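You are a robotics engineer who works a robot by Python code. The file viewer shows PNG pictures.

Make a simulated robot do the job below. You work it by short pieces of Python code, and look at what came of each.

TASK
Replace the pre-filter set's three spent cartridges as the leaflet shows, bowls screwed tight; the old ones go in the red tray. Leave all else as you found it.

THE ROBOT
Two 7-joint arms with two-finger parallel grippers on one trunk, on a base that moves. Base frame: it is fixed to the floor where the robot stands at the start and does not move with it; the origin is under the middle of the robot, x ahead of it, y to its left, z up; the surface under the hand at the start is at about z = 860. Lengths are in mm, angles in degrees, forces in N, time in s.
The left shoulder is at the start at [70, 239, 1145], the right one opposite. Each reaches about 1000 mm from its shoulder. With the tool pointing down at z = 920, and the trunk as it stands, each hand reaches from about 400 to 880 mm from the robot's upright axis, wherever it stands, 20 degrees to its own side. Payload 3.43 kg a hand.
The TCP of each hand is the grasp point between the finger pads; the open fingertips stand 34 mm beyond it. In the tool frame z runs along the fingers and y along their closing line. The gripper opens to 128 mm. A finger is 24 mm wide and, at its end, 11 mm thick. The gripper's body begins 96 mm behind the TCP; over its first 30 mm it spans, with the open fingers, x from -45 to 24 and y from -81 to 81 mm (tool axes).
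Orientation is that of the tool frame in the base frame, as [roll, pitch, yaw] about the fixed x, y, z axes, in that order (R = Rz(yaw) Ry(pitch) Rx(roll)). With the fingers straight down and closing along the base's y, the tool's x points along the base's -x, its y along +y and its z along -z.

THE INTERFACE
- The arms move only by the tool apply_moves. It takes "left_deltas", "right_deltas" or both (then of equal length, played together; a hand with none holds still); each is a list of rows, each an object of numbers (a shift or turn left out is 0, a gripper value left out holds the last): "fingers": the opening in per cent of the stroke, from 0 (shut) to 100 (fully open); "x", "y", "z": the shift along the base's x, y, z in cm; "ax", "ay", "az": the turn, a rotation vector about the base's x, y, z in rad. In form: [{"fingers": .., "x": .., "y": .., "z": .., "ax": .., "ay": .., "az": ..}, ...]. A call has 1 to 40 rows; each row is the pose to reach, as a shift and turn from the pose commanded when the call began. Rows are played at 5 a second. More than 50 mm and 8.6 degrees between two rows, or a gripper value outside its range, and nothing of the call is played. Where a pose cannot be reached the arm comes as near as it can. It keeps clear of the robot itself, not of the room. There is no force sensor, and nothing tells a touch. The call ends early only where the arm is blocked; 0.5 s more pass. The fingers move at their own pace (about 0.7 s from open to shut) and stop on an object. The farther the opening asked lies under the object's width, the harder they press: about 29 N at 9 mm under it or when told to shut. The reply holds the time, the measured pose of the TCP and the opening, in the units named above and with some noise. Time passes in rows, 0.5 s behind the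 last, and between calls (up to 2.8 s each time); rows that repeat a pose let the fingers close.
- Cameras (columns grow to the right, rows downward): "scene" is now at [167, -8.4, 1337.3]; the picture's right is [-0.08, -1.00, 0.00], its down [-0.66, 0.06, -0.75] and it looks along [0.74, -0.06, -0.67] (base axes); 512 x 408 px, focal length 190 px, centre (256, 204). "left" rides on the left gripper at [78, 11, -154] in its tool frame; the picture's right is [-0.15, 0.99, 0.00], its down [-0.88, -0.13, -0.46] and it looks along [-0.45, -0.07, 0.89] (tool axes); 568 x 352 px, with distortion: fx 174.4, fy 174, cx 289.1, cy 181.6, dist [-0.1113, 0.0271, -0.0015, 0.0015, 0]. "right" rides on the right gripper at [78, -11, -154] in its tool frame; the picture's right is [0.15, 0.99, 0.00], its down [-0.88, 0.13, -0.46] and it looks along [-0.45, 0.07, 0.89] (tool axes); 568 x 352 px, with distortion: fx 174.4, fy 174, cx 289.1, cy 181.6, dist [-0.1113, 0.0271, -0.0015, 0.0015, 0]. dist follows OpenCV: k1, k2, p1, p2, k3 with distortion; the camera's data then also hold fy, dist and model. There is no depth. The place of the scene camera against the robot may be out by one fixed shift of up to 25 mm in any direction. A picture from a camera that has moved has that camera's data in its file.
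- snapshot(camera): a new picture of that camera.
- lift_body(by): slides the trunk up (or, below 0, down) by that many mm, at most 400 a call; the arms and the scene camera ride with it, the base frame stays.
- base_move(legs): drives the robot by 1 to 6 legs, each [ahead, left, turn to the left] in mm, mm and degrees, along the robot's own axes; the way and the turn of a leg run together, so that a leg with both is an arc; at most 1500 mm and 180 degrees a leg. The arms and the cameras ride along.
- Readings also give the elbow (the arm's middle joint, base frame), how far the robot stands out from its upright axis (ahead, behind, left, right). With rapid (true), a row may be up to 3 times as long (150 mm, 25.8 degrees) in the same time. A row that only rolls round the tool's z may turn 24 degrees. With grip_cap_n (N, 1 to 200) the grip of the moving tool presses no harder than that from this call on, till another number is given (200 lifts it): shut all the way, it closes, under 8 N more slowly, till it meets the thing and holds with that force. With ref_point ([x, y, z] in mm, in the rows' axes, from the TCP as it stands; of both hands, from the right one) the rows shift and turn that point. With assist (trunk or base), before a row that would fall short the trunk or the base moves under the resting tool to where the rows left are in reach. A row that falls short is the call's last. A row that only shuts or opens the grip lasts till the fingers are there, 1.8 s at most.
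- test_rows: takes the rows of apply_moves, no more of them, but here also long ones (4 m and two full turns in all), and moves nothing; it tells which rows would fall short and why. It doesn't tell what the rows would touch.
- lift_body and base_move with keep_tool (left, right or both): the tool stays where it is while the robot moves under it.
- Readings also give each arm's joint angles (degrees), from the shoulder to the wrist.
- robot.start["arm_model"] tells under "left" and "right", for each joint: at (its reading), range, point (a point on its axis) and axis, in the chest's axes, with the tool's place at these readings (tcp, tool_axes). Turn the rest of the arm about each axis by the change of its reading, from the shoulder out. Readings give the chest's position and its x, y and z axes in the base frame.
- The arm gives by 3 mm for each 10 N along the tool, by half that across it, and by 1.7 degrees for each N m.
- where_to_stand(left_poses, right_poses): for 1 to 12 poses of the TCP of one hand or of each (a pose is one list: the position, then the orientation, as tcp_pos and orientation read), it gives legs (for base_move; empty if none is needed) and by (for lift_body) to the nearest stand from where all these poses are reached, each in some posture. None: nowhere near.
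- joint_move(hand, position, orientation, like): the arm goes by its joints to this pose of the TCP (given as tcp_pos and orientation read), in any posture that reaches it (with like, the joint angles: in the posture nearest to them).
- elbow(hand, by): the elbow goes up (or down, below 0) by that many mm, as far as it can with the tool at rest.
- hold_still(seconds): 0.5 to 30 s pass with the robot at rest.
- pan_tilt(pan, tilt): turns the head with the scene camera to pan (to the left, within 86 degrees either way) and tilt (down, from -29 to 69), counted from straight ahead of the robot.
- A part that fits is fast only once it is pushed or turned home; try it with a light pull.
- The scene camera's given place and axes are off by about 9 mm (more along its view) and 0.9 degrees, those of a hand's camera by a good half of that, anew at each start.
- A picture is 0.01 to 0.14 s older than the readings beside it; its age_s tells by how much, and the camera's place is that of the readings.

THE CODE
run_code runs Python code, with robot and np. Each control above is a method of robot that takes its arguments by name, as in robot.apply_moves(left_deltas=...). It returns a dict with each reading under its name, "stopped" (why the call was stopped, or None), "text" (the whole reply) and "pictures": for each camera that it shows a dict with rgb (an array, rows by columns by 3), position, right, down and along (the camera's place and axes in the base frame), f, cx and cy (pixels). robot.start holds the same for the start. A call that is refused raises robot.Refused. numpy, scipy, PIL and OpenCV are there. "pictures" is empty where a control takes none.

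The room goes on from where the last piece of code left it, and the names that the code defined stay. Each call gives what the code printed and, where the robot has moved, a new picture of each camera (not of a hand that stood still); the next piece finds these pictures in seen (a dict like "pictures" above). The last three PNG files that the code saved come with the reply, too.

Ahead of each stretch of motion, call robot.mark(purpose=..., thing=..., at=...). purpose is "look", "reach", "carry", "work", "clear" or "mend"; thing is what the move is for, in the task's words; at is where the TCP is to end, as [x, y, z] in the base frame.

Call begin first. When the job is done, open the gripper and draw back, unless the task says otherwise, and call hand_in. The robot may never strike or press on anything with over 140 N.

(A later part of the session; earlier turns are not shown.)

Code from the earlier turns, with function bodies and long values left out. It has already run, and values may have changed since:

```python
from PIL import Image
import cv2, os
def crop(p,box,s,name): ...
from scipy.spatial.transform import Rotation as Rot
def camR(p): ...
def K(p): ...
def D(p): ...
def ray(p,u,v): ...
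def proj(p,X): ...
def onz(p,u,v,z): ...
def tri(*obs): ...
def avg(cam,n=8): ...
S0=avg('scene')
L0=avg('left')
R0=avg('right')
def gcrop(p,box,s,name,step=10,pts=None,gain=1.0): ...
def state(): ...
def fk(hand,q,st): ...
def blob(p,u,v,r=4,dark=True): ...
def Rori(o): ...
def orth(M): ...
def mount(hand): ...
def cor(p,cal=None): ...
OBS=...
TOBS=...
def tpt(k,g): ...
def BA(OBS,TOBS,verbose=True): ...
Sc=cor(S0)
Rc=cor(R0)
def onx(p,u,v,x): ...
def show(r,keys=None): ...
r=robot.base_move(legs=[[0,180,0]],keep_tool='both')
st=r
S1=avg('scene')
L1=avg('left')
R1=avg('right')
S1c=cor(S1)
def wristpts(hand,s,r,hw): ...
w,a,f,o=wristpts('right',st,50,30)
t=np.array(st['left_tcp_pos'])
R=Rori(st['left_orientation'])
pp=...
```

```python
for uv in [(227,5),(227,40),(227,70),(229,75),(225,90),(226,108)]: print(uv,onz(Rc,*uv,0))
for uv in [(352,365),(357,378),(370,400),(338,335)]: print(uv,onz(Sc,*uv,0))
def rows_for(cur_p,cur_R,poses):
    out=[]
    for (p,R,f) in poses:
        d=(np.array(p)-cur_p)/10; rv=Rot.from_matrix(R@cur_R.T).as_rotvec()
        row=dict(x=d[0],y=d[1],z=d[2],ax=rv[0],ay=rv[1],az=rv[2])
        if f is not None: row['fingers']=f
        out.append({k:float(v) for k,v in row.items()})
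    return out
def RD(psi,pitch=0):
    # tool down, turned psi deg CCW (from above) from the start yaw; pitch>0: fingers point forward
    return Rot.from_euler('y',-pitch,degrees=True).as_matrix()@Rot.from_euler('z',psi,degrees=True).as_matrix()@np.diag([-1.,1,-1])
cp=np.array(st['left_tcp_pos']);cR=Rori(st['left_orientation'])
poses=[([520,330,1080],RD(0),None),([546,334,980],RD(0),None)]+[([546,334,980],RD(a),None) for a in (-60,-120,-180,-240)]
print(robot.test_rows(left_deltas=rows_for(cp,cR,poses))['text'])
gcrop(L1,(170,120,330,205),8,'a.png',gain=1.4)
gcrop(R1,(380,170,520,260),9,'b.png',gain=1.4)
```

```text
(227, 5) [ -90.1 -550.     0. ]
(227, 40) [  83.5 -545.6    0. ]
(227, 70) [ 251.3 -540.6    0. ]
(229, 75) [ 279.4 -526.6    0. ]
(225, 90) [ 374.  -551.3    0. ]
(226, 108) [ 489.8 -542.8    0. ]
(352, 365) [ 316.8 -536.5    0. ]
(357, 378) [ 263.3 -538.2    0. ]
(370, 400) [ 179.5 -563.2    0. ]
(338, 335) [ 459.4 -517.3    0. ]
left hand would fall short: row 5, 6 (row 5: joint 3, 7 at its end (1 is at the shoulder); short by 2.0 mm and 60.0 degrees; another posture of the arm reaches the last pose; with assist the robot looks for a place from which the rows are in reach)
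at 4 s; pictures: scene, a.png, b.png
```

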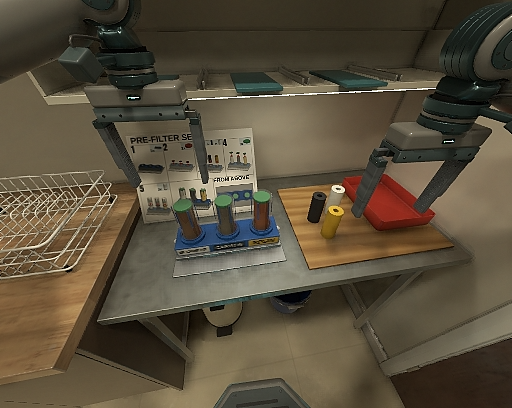

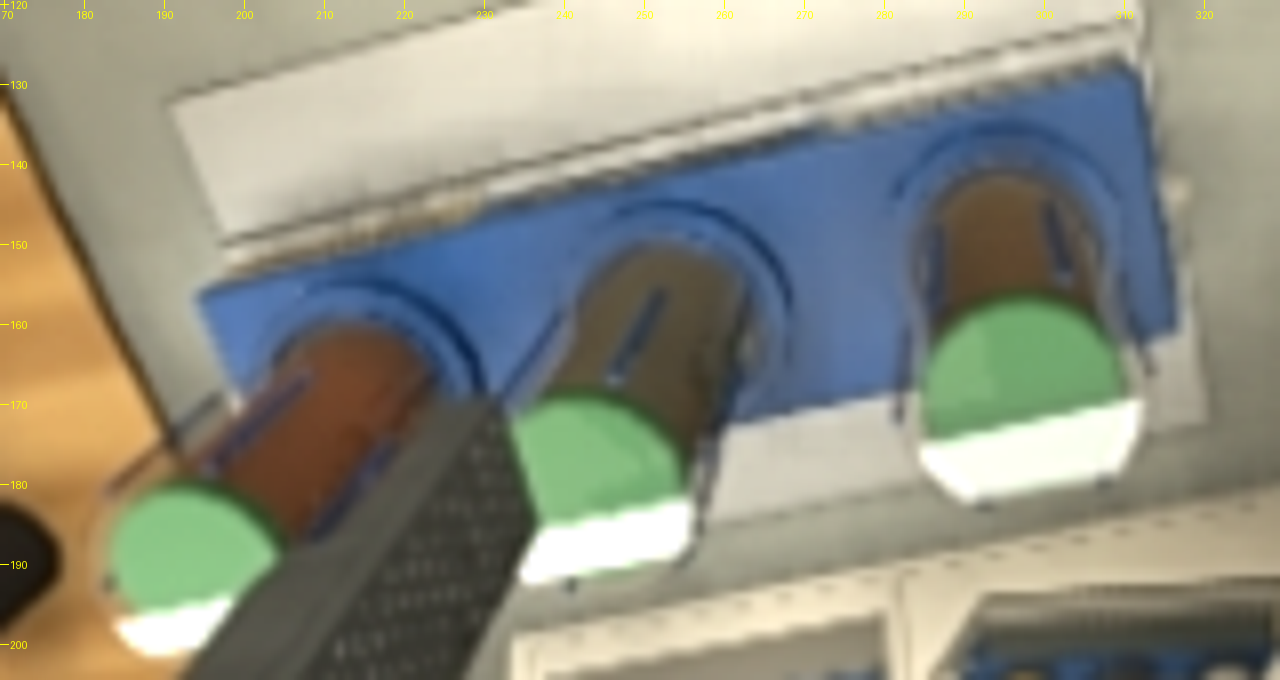

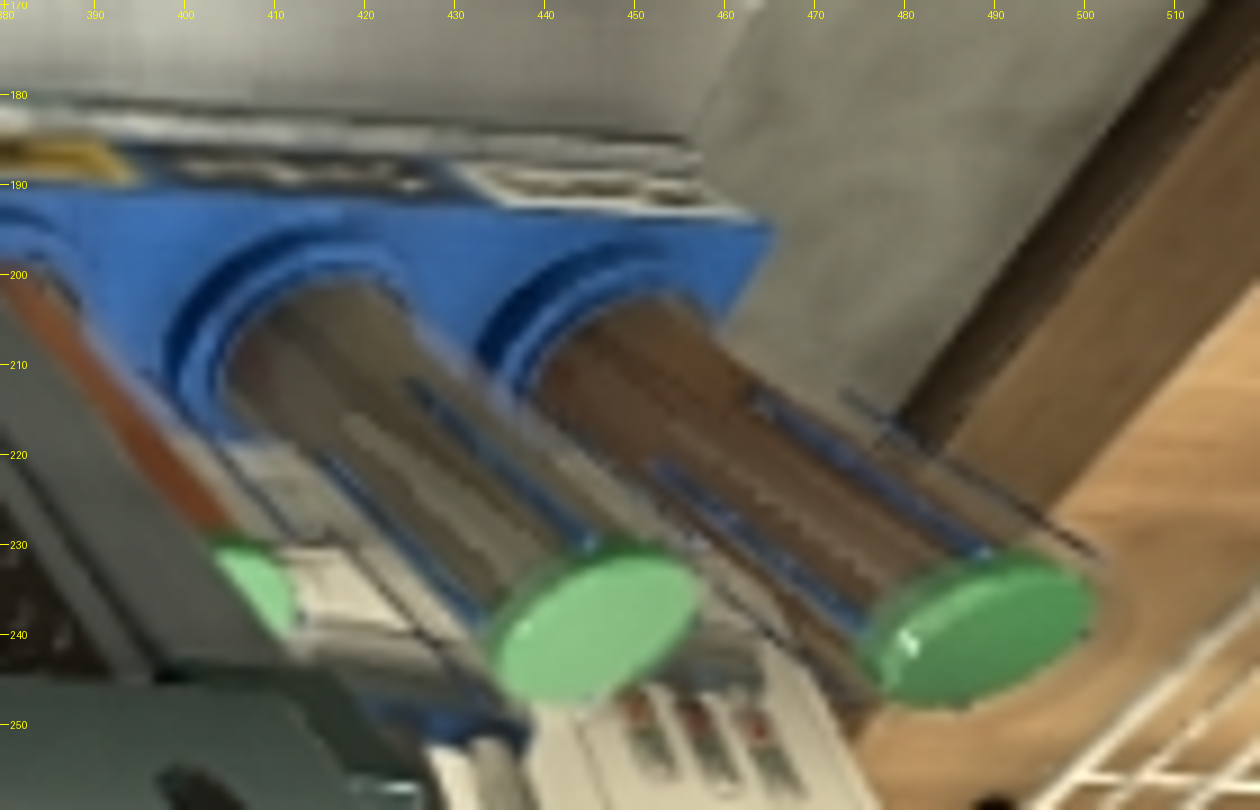

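```python
robot.mark(purpose='reach',thing='bowls (raise the trunk to work from above)',at=[504,322,1173])
r=robot.lift_body(by=180,keep_tool='both'); show(r); st=r
S2=avg('scene');S2['cam']='scene'
cp=np.array(st['left_tcp_pos'])
def zrows(P,psis,f=None):
    return [dict(x=float(p[0]-cp[0])/10,y=float(p[1]-cp[1])/10,z=float(p[2]-cp[2])/10,az=float(np.radians(a))) for p,a in zip(P,psis)]
for B in ([546,334,980],[553,230,980],[561,126,980]):
    ps=[0,0,-40,-80,-120,-160,-200,-220,-240,-260,-280]
    print(robot.test_rows(left_deltas=zrows([[520,330,1100]]+[B]*10,ps))['text'])
    ps=[0,0,40,60,80,100,120,140,160]
    print(robot.test_rows(left_deltas=zrows([[520,330,1100]]+[B]*8,ps))['text'])
```

```text
t: 7.1
left_tcp_pos: [504.3, 321.6, 1171.8]
left_orientation: [180.0, -0.2, -179.9]
left_finger_gap: 128.0
left_joint angles: [98.3, 37.9, -86.0, 119.7, 100.1, -94.5, 82.5]
left_elbow: [423.4, 650.6, 1379.9]
right_tcp_pos: [425.6, -124.3, 1121.4]
right_orientation: [180.0, -0.1, -179.9]
right_finger_gap: 128.1
right_joint angles: [79.4, 62.2, -70.0, 135.9, -85.9, 101.0, -106.8]
right_elbow: [295.1, -429.5, 1294.2]
trunk travel left (down, up): [-807.0, 133.0]
robot x, y, heading: [0.6, 175.3, 0.1]
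stands out: [550.0, 299.0, 546.0, 680.0]
chest position: [5.2, 171.6, 1324.0]
head pan, tilt: [-4.9, 41.5]
left hand would fall short: row 10, 11 (row 10: joint 7 at its end (1 is at the shoulder); short by 0.0 mm and 11.0 degrees; another posture of the arm reaches the last pose; with assist the robot looks for a place from which the rows are in reach)
left hand would fall short: row 7, 8, 9 (row 7: joint 6, 7 at its end (1 is at the shoulder); short by 1.0 mm and 10.0 degrees; another posture of the arm reaches the last pose; with assist the robot looks for a place from which the rows are in reach)
left hand would fall short: row 10, 11 (row 10: joint 7 at its end (1 is at the shoulder); short by 0.0 mm and 5.0 degrees; another posture of the arm reaches the last pose; with assist the robot looks for a place from which the rows are in reach)
left hand would fall short: row 7, 8, 9 (row 7: joint 6, 7 at its end (1 is at the shoulder); short by 1.0 mm and 16.0 degrees; another posture of the arm reaches the last pose; with assist the robot looks for a place from which the rows are in reach)
left hand would fall short: row 11 (row 11: joint 7 at its end (1 is at the shoulder); short by 1.0 mm and 22.0 degrees; another posture of the arm reaches the last pose; with assist the robot looks for a place from which the rows are in reach)
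left hand would fall short: row 7, 8, 9 (row 7: joint 3, 7 at its end (1 is at the shoulder); short by 2.0 mm and 14.0 degrees; another posture of the arm reaches the last pose; with assist the robot looks for a place from which the rows are in reach)
at 7 s; pictures: scene
```

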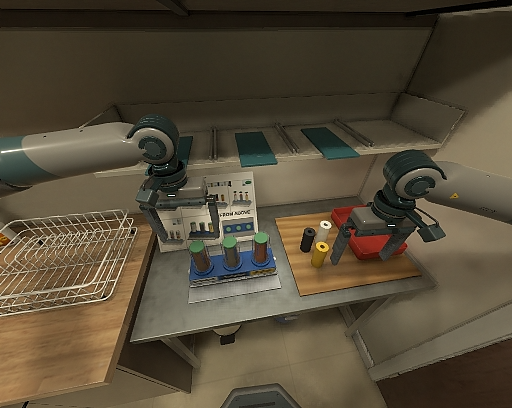

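```python
gcrop(S2,(120,160,300,310),7,'a.png',gain=1.4)
gcrop(S2,(265,180,450,305),7,'b.png',gain=1.4)
gcrop(S2,(80,0,480,190),3.3,'c.png',step=20,gain=1.8)
```

```text
at 7 s; pictures: a.png, b.png, c.png
```

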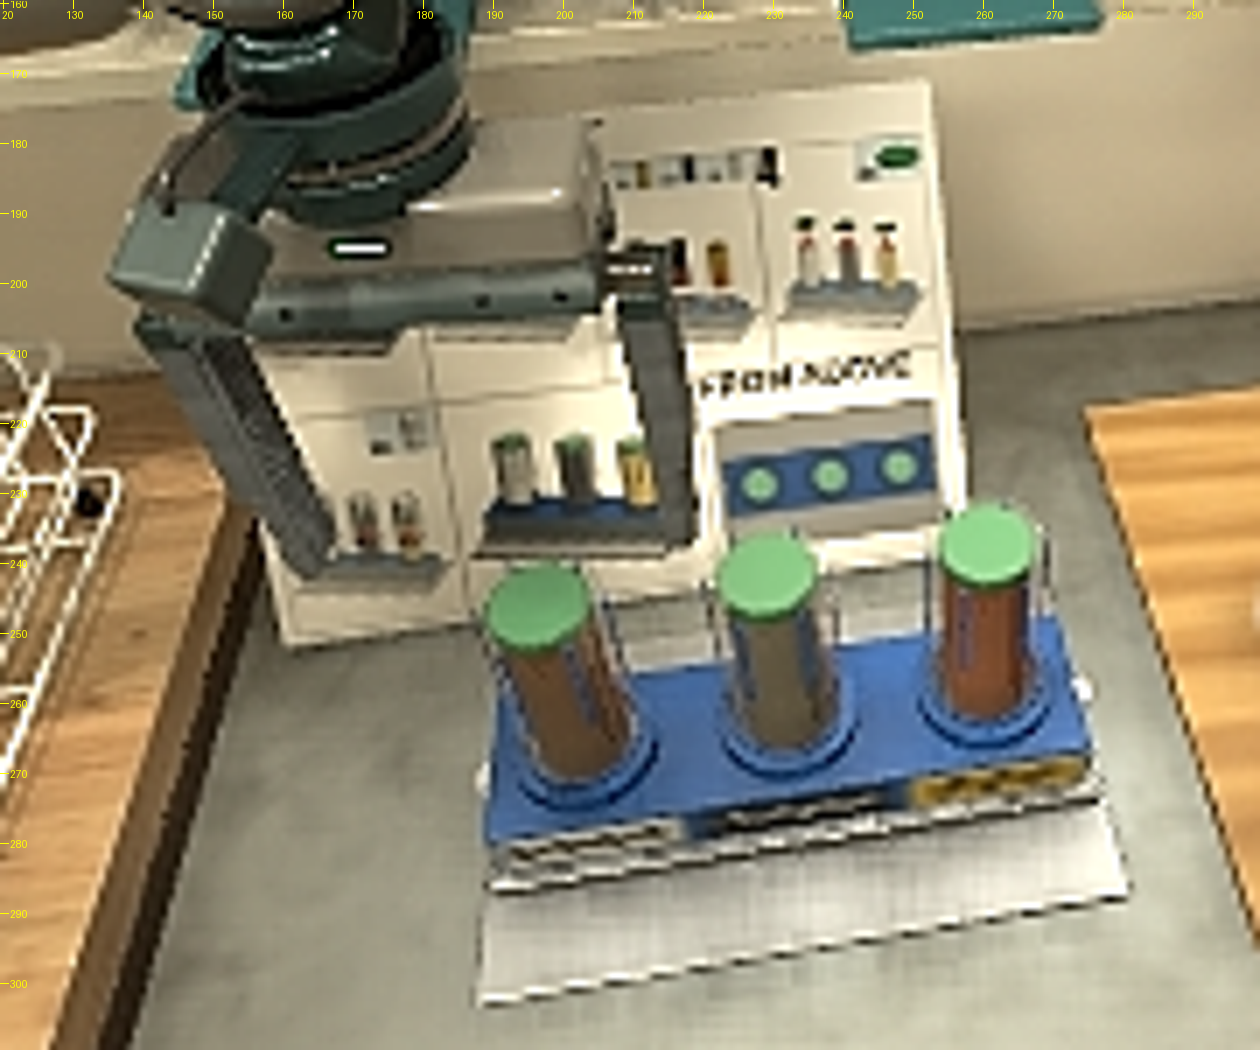

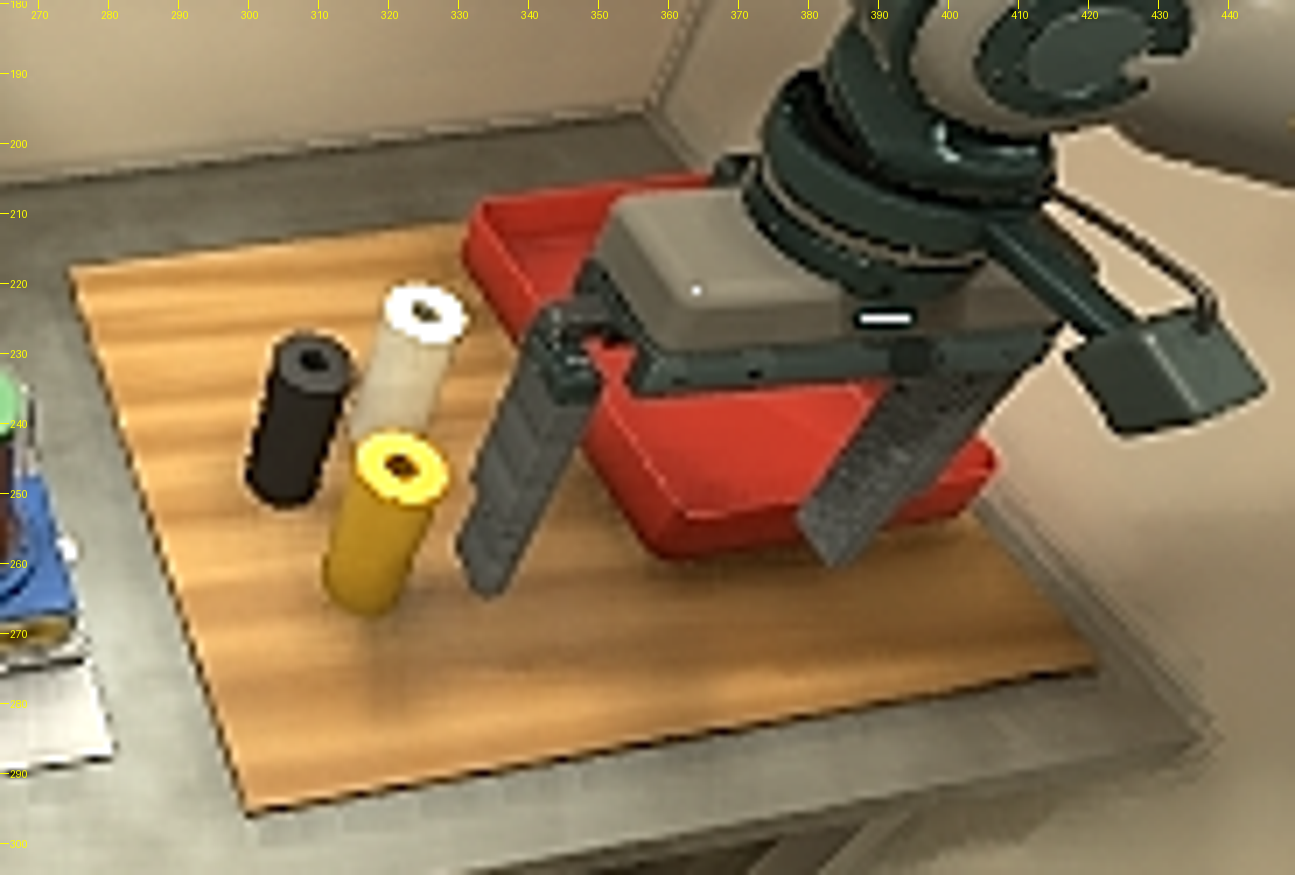

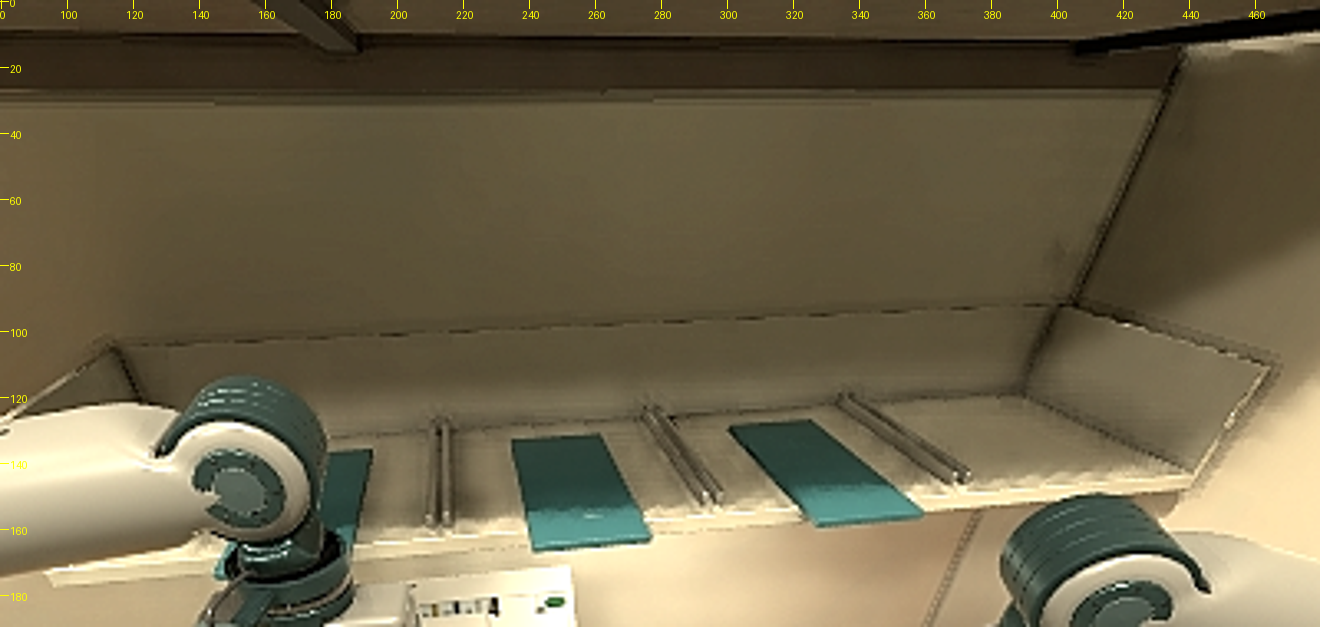

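```python
OBS['plate_fl']+=[(S1,172.3,277),(S2,187.6,302.7)]
OBS['plate_fr']+=[(S1,285.8,260.1),(S2,280.7,287.5)]
OBS['board_fl']+=[(S1,308.7,268.7),(S2,299.7,295.3)]
OBS['board_fr']+=[(S1,453.5,245.5),(S2,421.3,274.5)]
OBS['board_bl']=[(S0,237,191),(S1,276.7,188.7),(S2,274.3,217.8)]
OBS['yel']+=[(S1,335.1,209.9),(S2,321.8,246.2)]
OBS['blk']+=[(S1,319,195.2),(S2,309.2,231.2)]
OBS['wh']+=[(S1,337.7,188.3),(S2,325.1,224.1)]
OBS['blue_fl']+=[(S1,174,249.5),(S2,188.6,279.5)]
OBS['blue_fr']+=[(S1,279.2,235.3),(S2,275.3,266.3)]
OBS['cap1']=[(S0,112.3,208),(S1,182.2,204.2),(S2,196.2,245.7),(R0,486,239.5)]
OBS['cap2']=[(S0,155.5,203.3),(S1,222.7,199.7),(S2,229,241.2),(R0,442.7,239.2)]
OBS['cap3']=[(S0,196.7,198.7),(S1,261.1,195.6),(S2,260.3,237)]
OBS['tealFL']=[(S0,150,89),(S1,235.7,89),(S2,240.8,165.2)]
OBS['tealFR']=[(S0,200,87.7),(S1,281.7,87.2),(S2,277,162)]
OBS['teal3FL']=[(S0,269.5,85),(S1,346.5,84.7),(S2,326.8,158.2)]
OBS['leafTR']=[(S0,202,128.5),(S1,251,127.7),(S2,252.2,171.2)]
OBS['leafBL']=[(S0,93,226),(S1,143.5,223),(S2,160.3,251.5)]
PT=BA(OBS,TOBS)
for k,v in PT.items(): print(k,v)
S2c=cor(S2);S1c=cor(S1);Sc=cor(S0);L1c=cor(L1);R1c=cor(R1)
print('teal1 FL',onz(S2c,144.5,173,PT['tealFL'][2]))
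print('shelf front',onz(S2c,220,163.3,1275),onz(S2c,300,156,1275))
def circ(c,r,n=40):
    t=np.linspace(0,2*np.pi,n,endpoint=False); return np.array(c)+np.c_[r*np.cos(t),r*np.sin(t),0*t]
o=np.vstack([circ(PT[k],23) for k in ('cap1','cap2','cap3')]+[circ([*PT[k][:2],920],34) for k in ('cap1','cap2','cap3')])
gcrop(L1,(170,120,330,205),8,'a.png',gain=1.4,pts=proj(L1c,o))
gcrop(R1,(380,170,520,260),9,'b.png',gain=1.4,pts=proj(R1c,o))
gcrop(S1,(165,180,290,260),10,'c.png',gain=1.4,pts=proj(S1c,o))
```

```text
{'scene': [-11.24, -15.36, -19.0, 0.26, 0.09, 0.42], 'left': [1.52, -0.29, -1.77, 0.12, 0.3, 0.05], 'right': [1.92, -2.28, -3.71, -0.29, 0.27, 0.24]} [  21.7   29.2   53.4 -102.4   10.5]
('tray_fr', 'left') [-0.1  2. ]
('right+t', 'scene') [ 1.2 -1.9]
plate_fl [446.5 386.1 861.7]
plate_fr [471.   59.5 859.7]
board_fl [435.8  -0.4 862.5]
board_fr [ 469.3 -476.6  865.8]
table_fl [352.4 541.1 856.9]
yel [552.8 -95.5 975.2]
blk [624.9 -71.2 976. ]
wh [ 655.1 -145.5  975.7]
blue_fl [503.8 380.5 909.3]
blue_fr [528.1  72.8 907.8]
tray_fr [ 568.5 -464.3  913.1]
plate_br [673.9  77.8 855.5]
cap1 [ 548.   333.8 1038.5]
cap3 [ 564.6  126.1 1038.5]
board_bl [816.1  27.5 865.7]
cap2 [ 557.1  230.1 1037.8]
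tealFL [ 618.6  175.7 1282.6]
tealFR [ 625.1   77.5 1282.5]
teal3FL [ 632.2  -67.8 1283.2]
leafTR [ 847.4  131.1 1121.2]
leafBL [669.4 540.7 858.5]
teal1 FL [ 601.6  420.4 1282.6]
shelf front [ 646.2  233.5 1275. ] [ 666.6   -0.6 1275. ]
at 7 s; pictures: a.png, b.png, c.png
```

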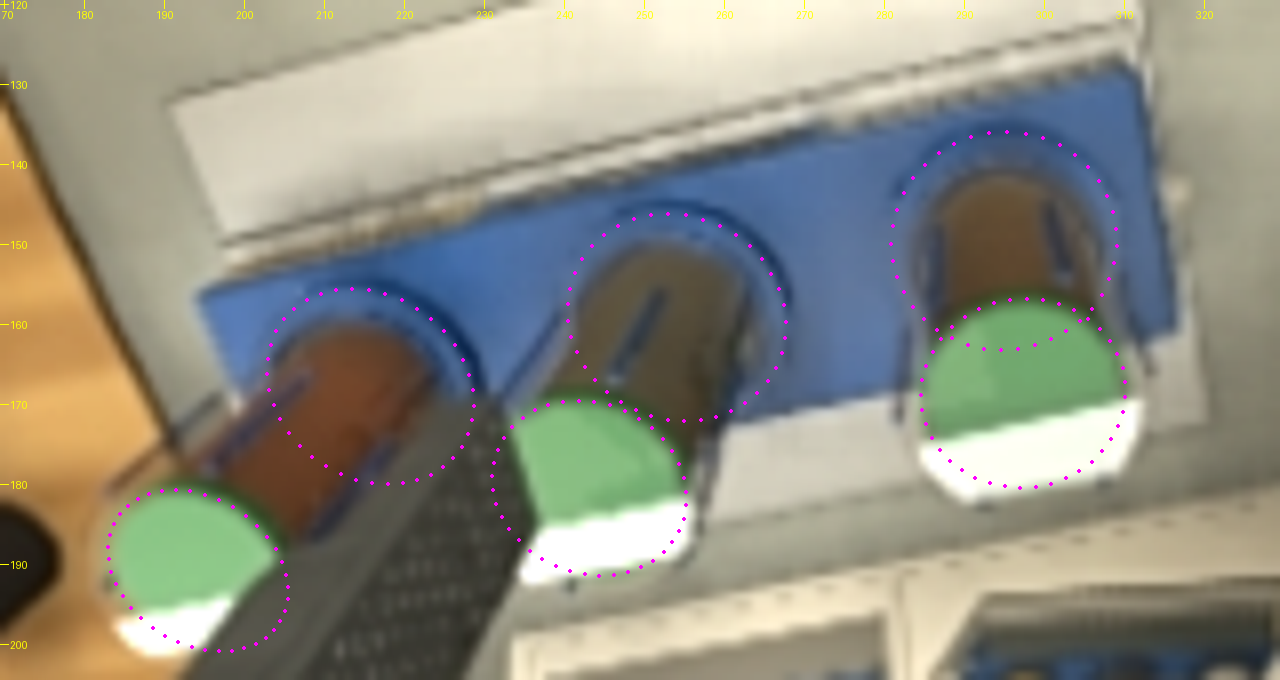

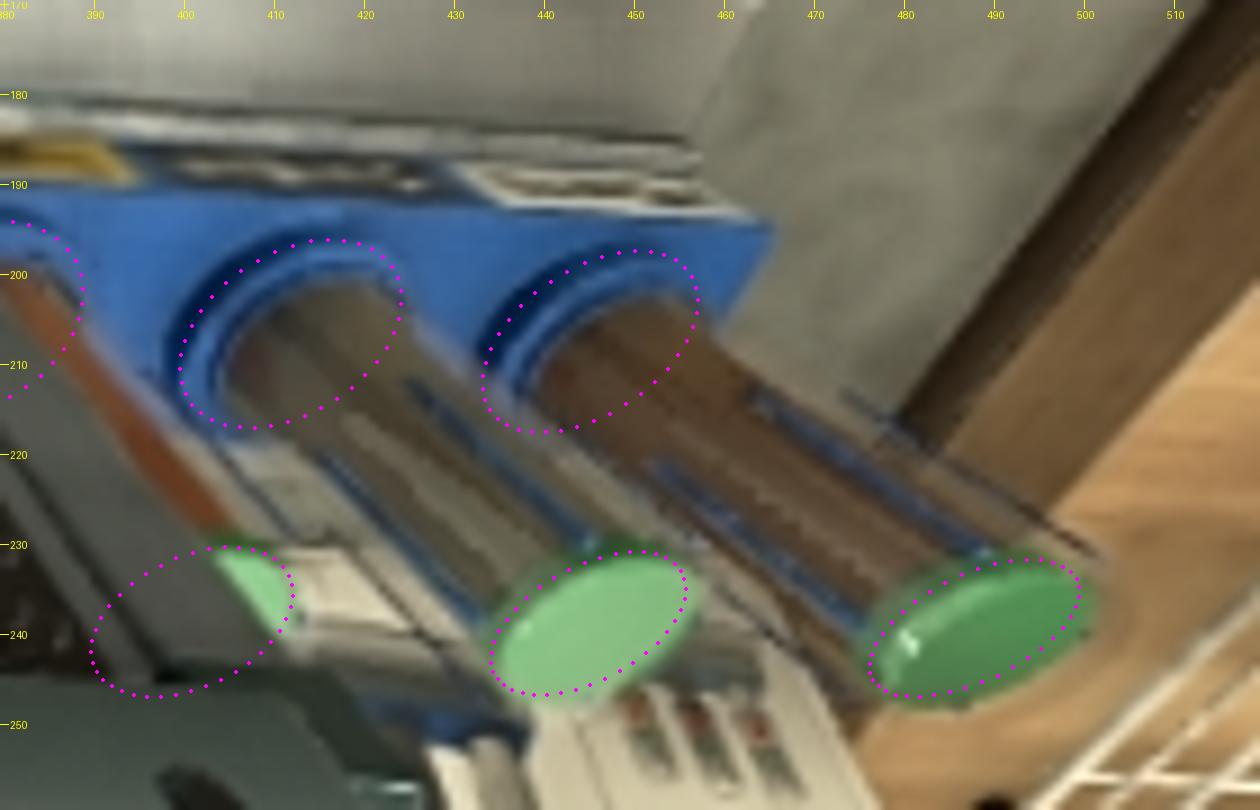

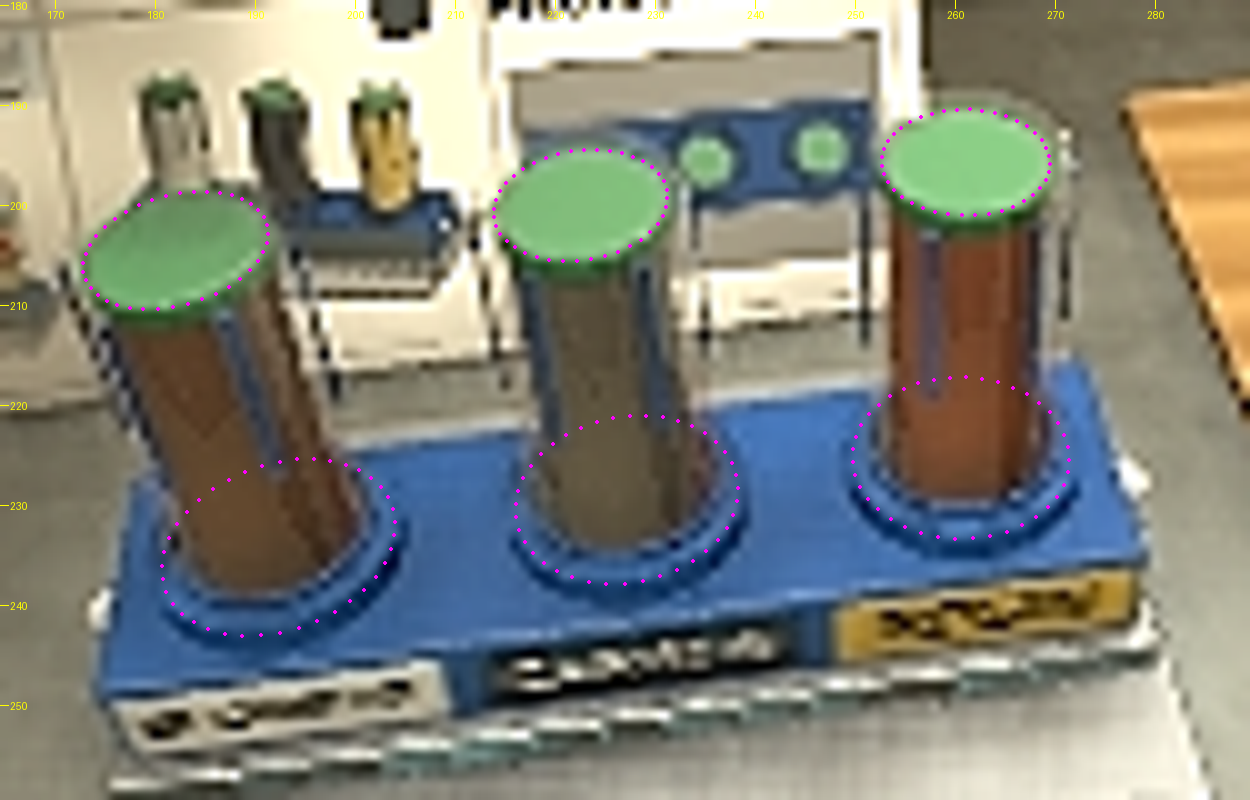

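```python
def oncyl(p,u,v,c,r):
    d=ray(p,u,v);o=p['position'];a=d[0]**2+d[1]**2;e=o[:2]-np.array(c[:2]);b=2*e@d[:2];cc=e@e-r*r
    disc=b*b-4*a*cc
    if disc<0: disc=0
    t=(-b-np.sqrt(disc))/(2*a);X=o+t*d
    return round(np.degrees(np.arctan2(X[1]-c[1],X[0]-c[0])),1),round(X[2],1)
for r_ in (28,30):
    print('b1',oncyl(S1c,186.8,210.5,PT['cap1'],r_),oncyl(S1c,192.3,227,PT['cap1'],r_),oncyl(L1c,302.7,154,PT['cap1'],r_),oncyl(L1c,301,145,PT['cap1'],r_),oncyl(R1c,489,231,PT['cap1'],r_),oncyl(R1c,463,213.5,PT['cap1'],r_),oncyl(R1c,452.5,221.5,PT['cap1'],r_))
    print('b2',oncyl(S1c,229,206,PT['cap2'],r_),oncyl(L1c,246.7,166,PT['cap2'],r_),oncyl(L1c,252,156,PT['cap2'],r_),oncyl(R1c,445,230,PT['cap2'],r_),oncyl(R1c,425,212,PT['cap2'],r_),oncyl(R1c,415.5,220.5,PT['cap2'],r_))
    print('b3',oncyl(S1c,257.7,203,PT['cap3'],r_),oncyl(S1c,257.5,219,PT['cap3'],r_),oncyl(L1c,196,178,PT['cap3'],r_),oncyl(L1c,207.5,167,PT['cap3'],r_),oncyl(L1c,217,175,PT['cap3'],r_))
print(tri((S1c,186.8,210.5),(L1c,302.7,154),(R1c,489,231)))
print(tri((S1c,257.7,203),(L1c,196,178)),tri((S1c,257.5,219),(L1c,207.5,167)))

# clearance model of the hand (tool frame point clouds)
def boxpts(lo,hi,step=12):
    g=[np.linspace(a,b,max(2,int(np.ceil((b-a)/step))+1)) for a,b in zip(lo,hi)]
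    return np.array(np.meshgrid(*g)).reshape(3,-1).T
def handpts(hand,gap):
    s=1 if hand=='left' else -1;g=gap/2
    d={}
    d['body']=np.vstack([boxpts((-45,-67,-126),(24,67,-96)),boxpts((-30,-67,-148),(26,67,-126)),boxpts((-24,-g-17,-115),(24,g+17,-85))])
    d['finger']=np.vstack([boxpts((-12,sg*g,5),(12,sg*(g+11),34),6) for sg in (1,-1)]+[boxpts((-12,sg*g,-85),(12,sg*(g+17),5),6) for sg in (1,-1)])
    d['cam']=boxpts((58,11*s-22,-200),(112,11*s+22,-146))
    t=np.linspace(0,2*np.pi,24,endpoint=False)
    d['wrist']=np.vstack([np.c_[r*np.cos(t),r*np.sin(t),0*t+z] for z,r in [(-150,37),(-170,37),(-190,37),(-205,42),(-220,48),(-236,50),(-252,48),(-268,40),(-280,25)]])
    return d
ROOM=np.radians(4.4)
def sd_box(P,c,h,yaw=ROOM):
    R=Rot.from_euler('z',yaw).as_matrix();q=np.abs((P-c)@R)-h
    return np.linalg.norm(np.maximum(q,0),axis=1)+np.minimum(q.max(1),0)
def sd_cyl(P,c,r,z0,z1):
    q=np.c_[np.linalg.norm(P[:,:2]-np.array(c[:2]),axis=1)-r,np.abs(P[:,2]-(z0+z1)/2)-(z1-z0)/2]
    return np.linalg.norm(np.maximum(q,0),axis=1)+np.minimum(q.max(1),0)
ex=np.array([np.cos(ROOM),np.sin(ROOM),0])
BOX={'shelf':(np.array([654,100,1265])+130*ex,np.array([130,620,12])),
     'teal1':(np.array([604.5,371,1278])+110*ex,np.array([110,51,6])),
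     'teal2':(np.array([621.5,126.5,1278])+110*ex,np.array([110,51,6])),
     'teal3':(np.array([635,-117,1278])+110*ex,np.array([110,51,6])),
     'table':(np.array([640,30,840]),np.array([260,520,20])),
     'head':(np.array([556,230,885]),np.array([42,156,25])),
     'counter':(np.array([500,860,800]),np.array([400,300,110])),
     'rack':(np.array([600,850,960]),np.array([220,230,70])),
     'wall':(np.array([500,-620,1200]),np.array([700,100,700]))}
STN={1:PT['cap1'][:2].copy(),2:PT['cap2'][:2].copy(),3:PT['cap3'][:2].copy()}
CYL={'st%d'%i:(STN[i],31,910,1046) for i in (1,2,3)}
CYL.update({k:(PT[k][:2].copy(),21,865,976) for k in ('yel','blk','wh')})
def leaf_sd(P):
    a=PT['leafBL'];b=PT['leafTR'];ey=np.array([-ex[1],ex[0],0]);up=(b-a)-((b-a)@ey)*ey;L=np.linalg.norm(up);up/=L;n=np.cross(ey,up)
    q=np.abs(np.c_[(P-a)@up-L/2,(P-a)@ey+210,(P-a)@n])-[L/2,212,3]
    return np.linalg.norm(np.maximum(q,0),axis=1)
def clear(hand,poses,gap0,skip=(),held=None,n=6,lim=25):
    res={};g=gap0;prev=None
    for i,(p,R,f) in enumerate(poses):
        g1=g if f is None else f*1.28
        steps=[(np.array(p),R,g1)] if prev is None else [(prev[0]+(np.array(p)-prev[0])*t,(Rot.from_rotvec(Rot.from_matrix(R@prev[1].T).as_rotvec()*t)).as_matrix()@prev[1],g+(g1-g)*t) for t in np.linspace(0,1,3)[1:]]
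        for pp,RR,gg in steps:
            H=handpts(hand,gg)
            if held is not None: H['held']=held
            for part,Q in H.items():
                W=pp+Q@RR.T
                ds={k:sd_box(W,*v).min() for k,v in BOX.items()}
                ds.update({k:sd_cyl(W,*v).min() for k,v in CYL.items()}); ds['leaflet']=leaf_sd(W).min()
                for k,d_ in ds.items():
                    if k in skip or (part,k) in skip: continue
                    if d_<lim and d_<res.get((part,k),(1e9,))[0]: res[(part,k)]=(round(float(d_),1),i)
        prev=(np.array(p),R);g=g1
    return res
```

```text
b1 (np.float64(-146.0), np.float64(1037.0)) (np.float64(-146.4), np.float64(975.2)) (np.float64(153.0), np.float64(1033.4)) (np.float64(150.3), np.float64(970.8)) (np.float64(-146.4), np.float64(1038.6)) (np.float64(-144.5), np.float64(978.1)) (np.float64(-81.6), np.float64(977.1))
b2 (np.float64(-142.5), np.float64(1034.2)) (np.float64(155.1), np.float64(1030.0)) (np.float64(156.8), np.float64(972.8)) (np.float64(-147.4), np.float64(1037.3)) (np.float64(-146.3), np.float64(975.9)) (np.float64(-84.6), np.float64(976.8))
b3 (np.float64(155.3), np.float64(1034.6)) (np.float64(154.2), np.float64(973.9)) (np.float64(154.5), np.float64(1033.9)) (np.float64(155.2), np.float64(977.8)) (np.float64(98.2), np.float64(979.3))
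b1 (np.float64(-146.8), np.float64(1038.7)) (np.float64(-147.2), np.float64(977.3)) (np.float64(155.6), np.float64(1040.5)) (np.float64(153.2), np.float64(979.7)) (np.float64(-143.7), np.float64(1039.8)) (np.float64(-142.1), np.float64(979.6)) (np.float64(-84.1), np.float64(978.6))
b2 (np.float64(-144.8), np.float64(1036.2)) (np.float64(154.0), np.float64(1034.4)) (np.float64(155.5), np.float64(978.1)) (np.float64(-145.2), np.float64(1038.7)) (np.float64(-144.3), np.float64(977.6)) (np.float64(-87.5), np.float64(978.6))
b3 (np.float64(156.6), np.float64(1036.5)) (np.float64(155.6), np.float64(976.1)) (np.float64(151.9), np.float64(1037.0)) (np.float64(152.6), np.float64(981.6)) (np.float64(100.2), np.float64(982.8))
(array([ 530.7,  334.8, 1027.8]), [array([-5.3,  1.5]), array([-6.2,  4. ]), array([-0.8, -0.8])])
(array([ 539.5,  138. , 1034. ]), [array([-0.1,  0.1]), array([-0.1,  0.1])]) (array([539.2, 137.6, 975.3]), [array([ 0.3, -0.3]), array([ 0.4, -0.4])])
at 7 s; pictures: none, as the robot has not moved
```

```python
from scipy.interpolate import PchipInterpolator
CMD={'left':dict(p=np.array([504.2,321.6,1172.3]),psi=0.1,pitch=0.,f=100.,R=Rori([180,-0.2,-179.9])),
     'right':dict(p=np.array([426.2,-124.5,1121.8]),psi=0.1,pitch=0.,f=100.,R=Rori([180,-0.05,-179.9]))}
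LOG=[]
def W(p=None,psi=None,f=None,pitch=None,v=None,w=None): return dict(p=p,psi=psi,f=f,pitch=pitch,v=v,w=w)
def plan(hand,wps,v=35,w=8.0,ease=True):
    """smooth path through waypoints; v: mm per row, w: deg per row (per leg via W(v=))"""
    c=CMD[hand];Q=[np.r_[c['p'],c['psi'],c['pitch'],c['f']]];T=[0.]
    for k in wps:
        q=Q[-1].copy()
        if k['p'] is not None: q[:3]=k['p']
        if k['psi'] is not None: q[3]=k['psi']
        if k['pitch'] is not None: q[4]=k['pitch']
        if k['f'] is not None: q[5]=k['f']
        d=q-Q[-1]
        T.append(T[-1]+max(np.linalg.norm(d[:3])/(k['v'] or v),np.hypot(d[3],d[4])/(k['w'] or w),abs(d[5])/30,0.3));Q.append(q)
    Q=np.array(Q);T=np.array(T)
    sp=PchipInterpolator(T,Q) if len(T)>2 else (lambda t:Q[0]+np.outer(t/T[-1],Q[1]-Q[0]))
    tt=np.linspace(0,T[-1],2000);qq=sp(tt);dq=np.diff(qq,axis=0)
    cost=np.maximum.reduce([np.diff(tt),np.linalg.norm(dq[:,:3],axis=1)/46,np.hypot(dq[:,3],dq[:,4])/max(w,8.2)])
    s=np.r_[0,np.cumsum(cost)];n=max(1,int(np.ceil(s[-1]-1e-6)))
    if ease and n>=3:
        inc=np.r_[0.55,np.ones(n-1),0.45];u=np.cumsum(inc)/inc.sum()*s[-1]
    else: u=np.arange(1,n+1)/n*s[-1]
    return sp(np.interp(u,s,tt))
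def poses_of(q): return [(x[:3],RD(x[3],x[4]),x[5]) for x in q]
def rows_of(hand,q):
    c=CMD[hand];return rows_for(c['p'],c['R'],[(x[:3],RD(x[3],x[4]),float(np.clip(x[5],0,100))) for x in q])
def test(hand,q):
    return robot.test_rows(**{hand+'_deltas':rows_of(hand,q[:40])})['text']
def tool_from_cam(p):
    t,M=mount(p['cam']);Rt=orth(camR(p)).T@M
    return p['position']-Rt@t,Rt
def go(hand=None,q=None,left=None,right=None,quiet=False,**kw):
    global st
    Qs={h:x for h,x in (('left',left),('right',right)) if x is not None}
    if hand: Qs[hand]=q
    n=max(len(x) for x in Qs.values())
    Qs={h:np.vstack([x]+[x[-1]]*(n-len(x))) for h,x in Qs.items()}
    for i in range(0,n,40):
        r=robot.apply_moves(**{h+'_deltas':rows_of(h,x[i:i+40]) for h,x in Qs.items()},**kw);st=r
        for h,x in Qs.items():
            e=x[i:i+40][-1];CMD[h].update(p=e[:3].copy(),psi=e[3],pitch=e[4],f=e[5],R=RD(e[3],e[4]))
        if r['stopped']: print('STOPPED',r['stopped']);print(r['text']);break
    for c,p in r['pictures'].items(): p['cam']=c
    for h in Qs:
        c=CMD[h];dp=np.array(r[h+'_tcp_pos'])-c['p'];dr=np.degrees(Rot.from_matrix(Rori(r[h+'_orientation'])@c['R'].T).as_rotvec())
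        cp_=tool_from_cam(r['pictures'][h]) if h in r['pictures'] else None
        LOG.append((h,dict(c),r))
        if not quiet: print(h,'t',r['t'],'cmd',c['p'],round(c['psi'],1),'err',dp,np.round(dr,2).tolist(),'camerr',None if cp_ is None else (cp_[0]-c['p'],np.round(np.degrees(Rot.from_matrix(cp_[1]@c['R'].T).as_rotvec()),2).tolist()),'gap',r[h+'_finger_gap'],'q',r[h+'_joint angles'],'elbow',r[h+'_elbow'])
    extra=[l for l in r['text'].split('\n') if ':' in l and l.split(':')[0] not in r or ':' not in l]
    if extra and not quiet: print(extra)
    return r
def snap(cam,n=6):
    p=avg(cam,n);p['cam']=cam;return p
def F(gap): return gap/1.28
c1=STN[1]
qA=plan('left',[W([512,327,1122],-30,F(105)),W([*c1,1088],-62,F(90))])
print(len(qA),clear('left',poses_of(qA),128),test('left',qA))
```

```text
9 {('body', 'teal1'): (23.9, 5), ('finger', 'st1'): (14.4, 7), ('body', 'shelf'): (22.2, 8), ('wrist', 'teal1'): (19.6, 8)} every row is in reach
at 7 s; pictures: scene
```

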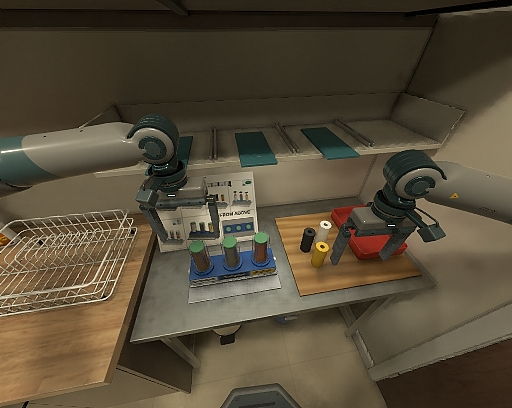

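```python
robot.mark(purpose='reach',thing='left bowl',at=[548,334,980])
r=go('left',qA)
L2=snap('left');L2c=cor(L2)
o=np.vstack([circ(PT[k],23) for k in ('cap1','cap2','cap3')]+[circ([*PT[k][:2],920],34) for k in ('cap1','cap2','cap3')])
gcrop(L2,(130,60,400,260),5,'a.png',gain=1.3,pts=proj(L2c,o))
gcrop(L2,(300,60,568,352),4,'b.png',gain=1.3)
```

```text
left t 10.5 cmd [ 548.   333.8 1088. ] -62.0 err [-2.3  0.6  2.1] [-0.04, -0.14, 0.0] camerr None gap 90.0 q [88.8, 38.4, -88.5, 114.2, 89.2, -91.0, 13.9] elbow [424.2, 653.9, 1321.3]
at 11 s; pictures: scene, left, a.png, b.png
```

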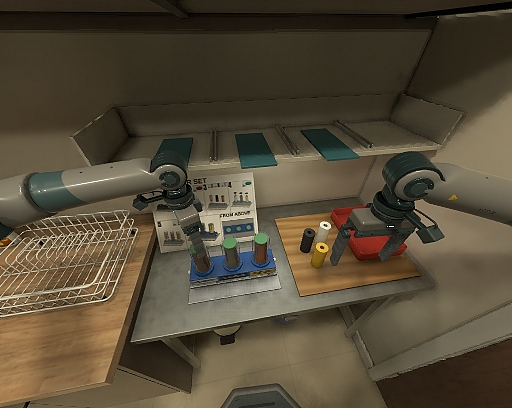

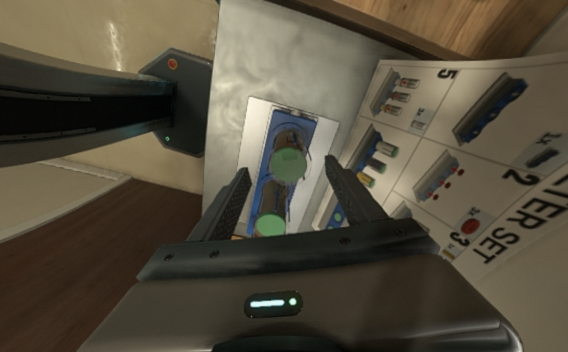

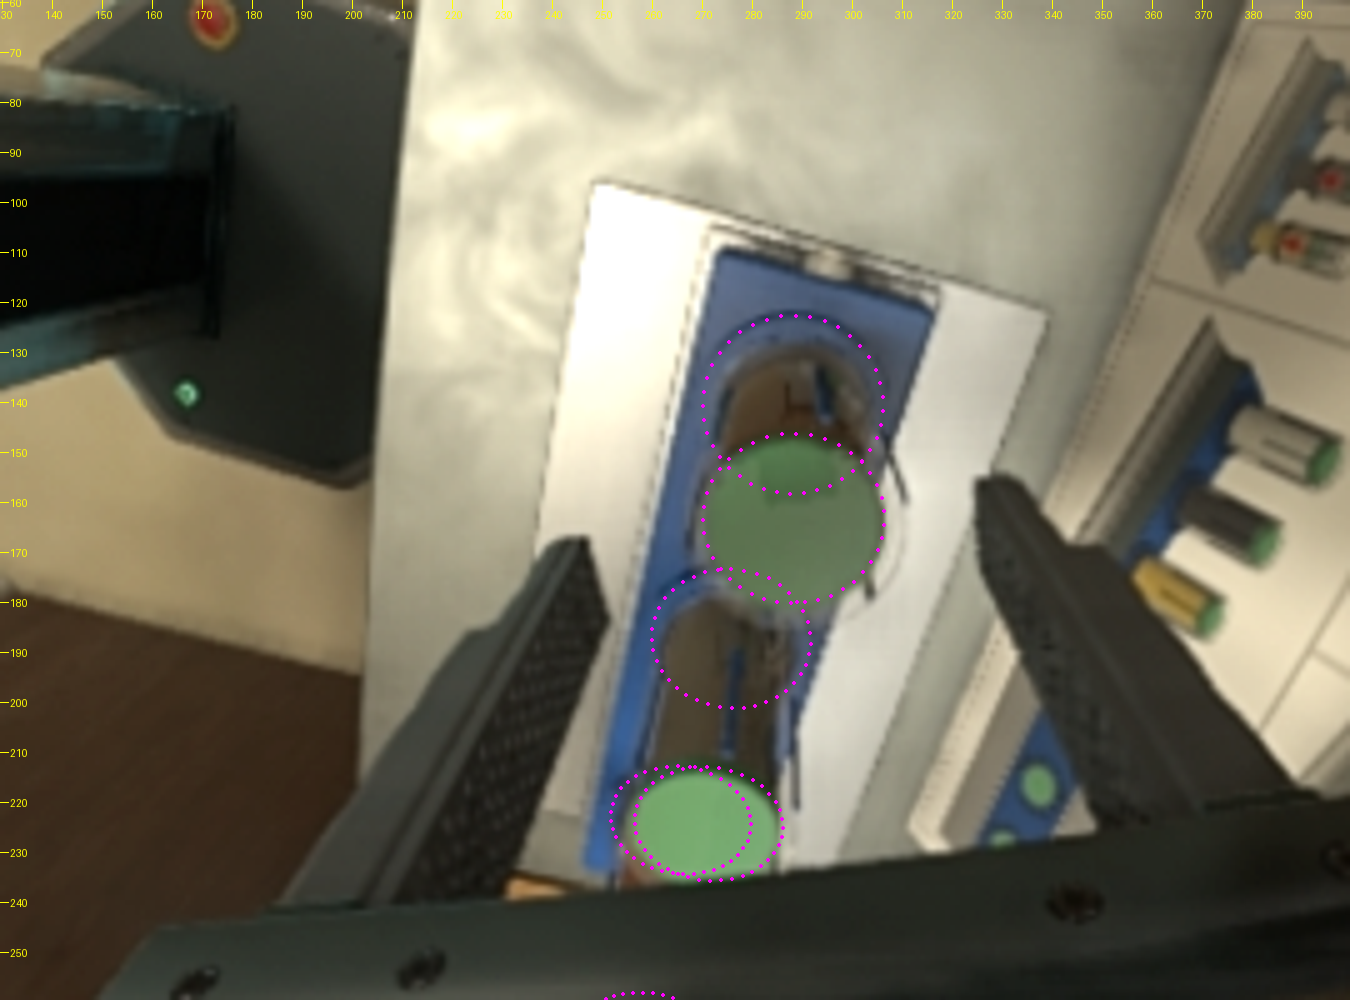

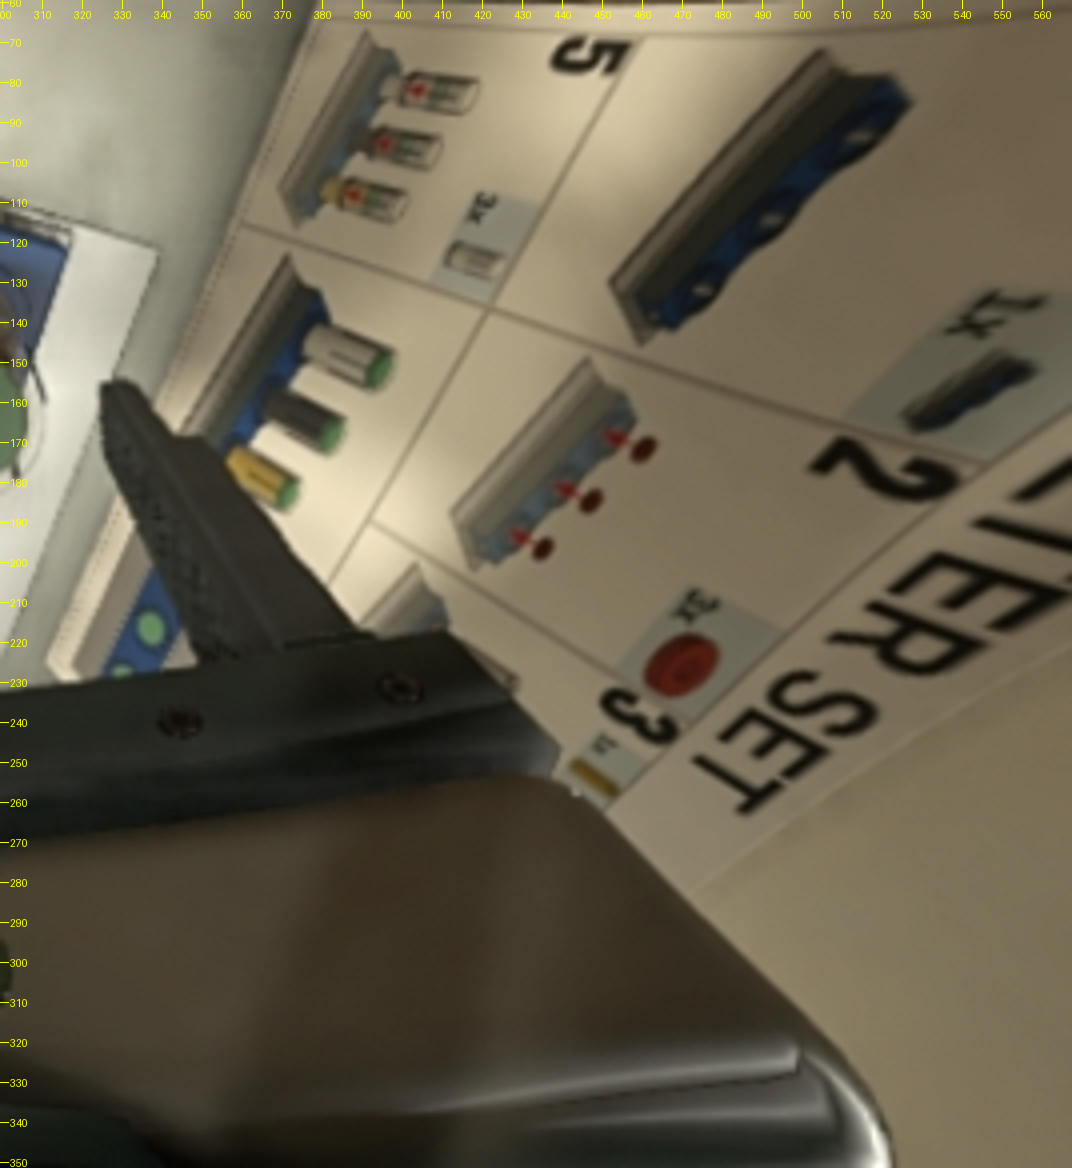

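```python
print(r['pictures'].keys())
for p in (L0,L1,L2):
    t,R=tool_from_cam(p);print(t,Rot.from_matrix(R).as_euler('xyz',degrees=True).round(2).tolist())
print(st['left_tcp_pos'],st['left_orientation'])
def rectify(p,o,eu,ev,W_,H_,s):
    uu,vv=np.meshgrid(np.arange(int(W_*s))/s,np.arange(int(H_*s))/s)
    X=o+uu[...,None]*eu+vv[...,None]*ev
    c=(X-p['position'])@camR(p).T;z=np.maximum(c[...,2],1e-3);x=c[...,0]/z;y=c[...,1]/z
    k1,k2,p1,p2,k3=D(p);r2=x*x+y*y;f=1+k1*r2+k2*r2*r2
    xd=x*f+2*p1*x*y+p2*(r2+2*x*x);yd=y*f+p1*(r2+2*y*y)+2*p2*x*y
    return cv2.remap(p['rgb'],(xd*p['f']+p['cx']).astype(np.float32),(yd*p.get('fy',p['f'])+p['cy']).astype(np.float32),cv2.INTER_CUBIC)
def leaflet(p,name,gain=1.5):
    a=PT['leafBL'];b=PT['leafTR'];ey=np.array([-ex[1],ex[0],0]);up=(b-a)-((b-a)@ey)*ey;L=np.linalg.norm(up);up/=L
    im=rectify(cor(p),a+up*(L+5)+ey*5,-ey,-up,435,L+10,3)
    Image.fromarray(np.clip(im*gain,0,255).astype(np.uint8)).save(name)
leaflet(L2,'a.png')
gcrop(L2,(235,85,350,195),10,'b.png',gain=1.1)
```

```text
dict_keys([])
[ 503.5  331.  1173.4] [-179.96, -0.21, 179.96]
[ 503.6  322.1 1172.6] [179.95, -0.31, 179.96]
[ 546.4  334.1 1089.9] [179.92, -0.1, 118.03]
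[545.7, 334.4, 1090.1] [179.9, 0.1, 118.0]
at 11 s; pictures: a.png, b.png
```

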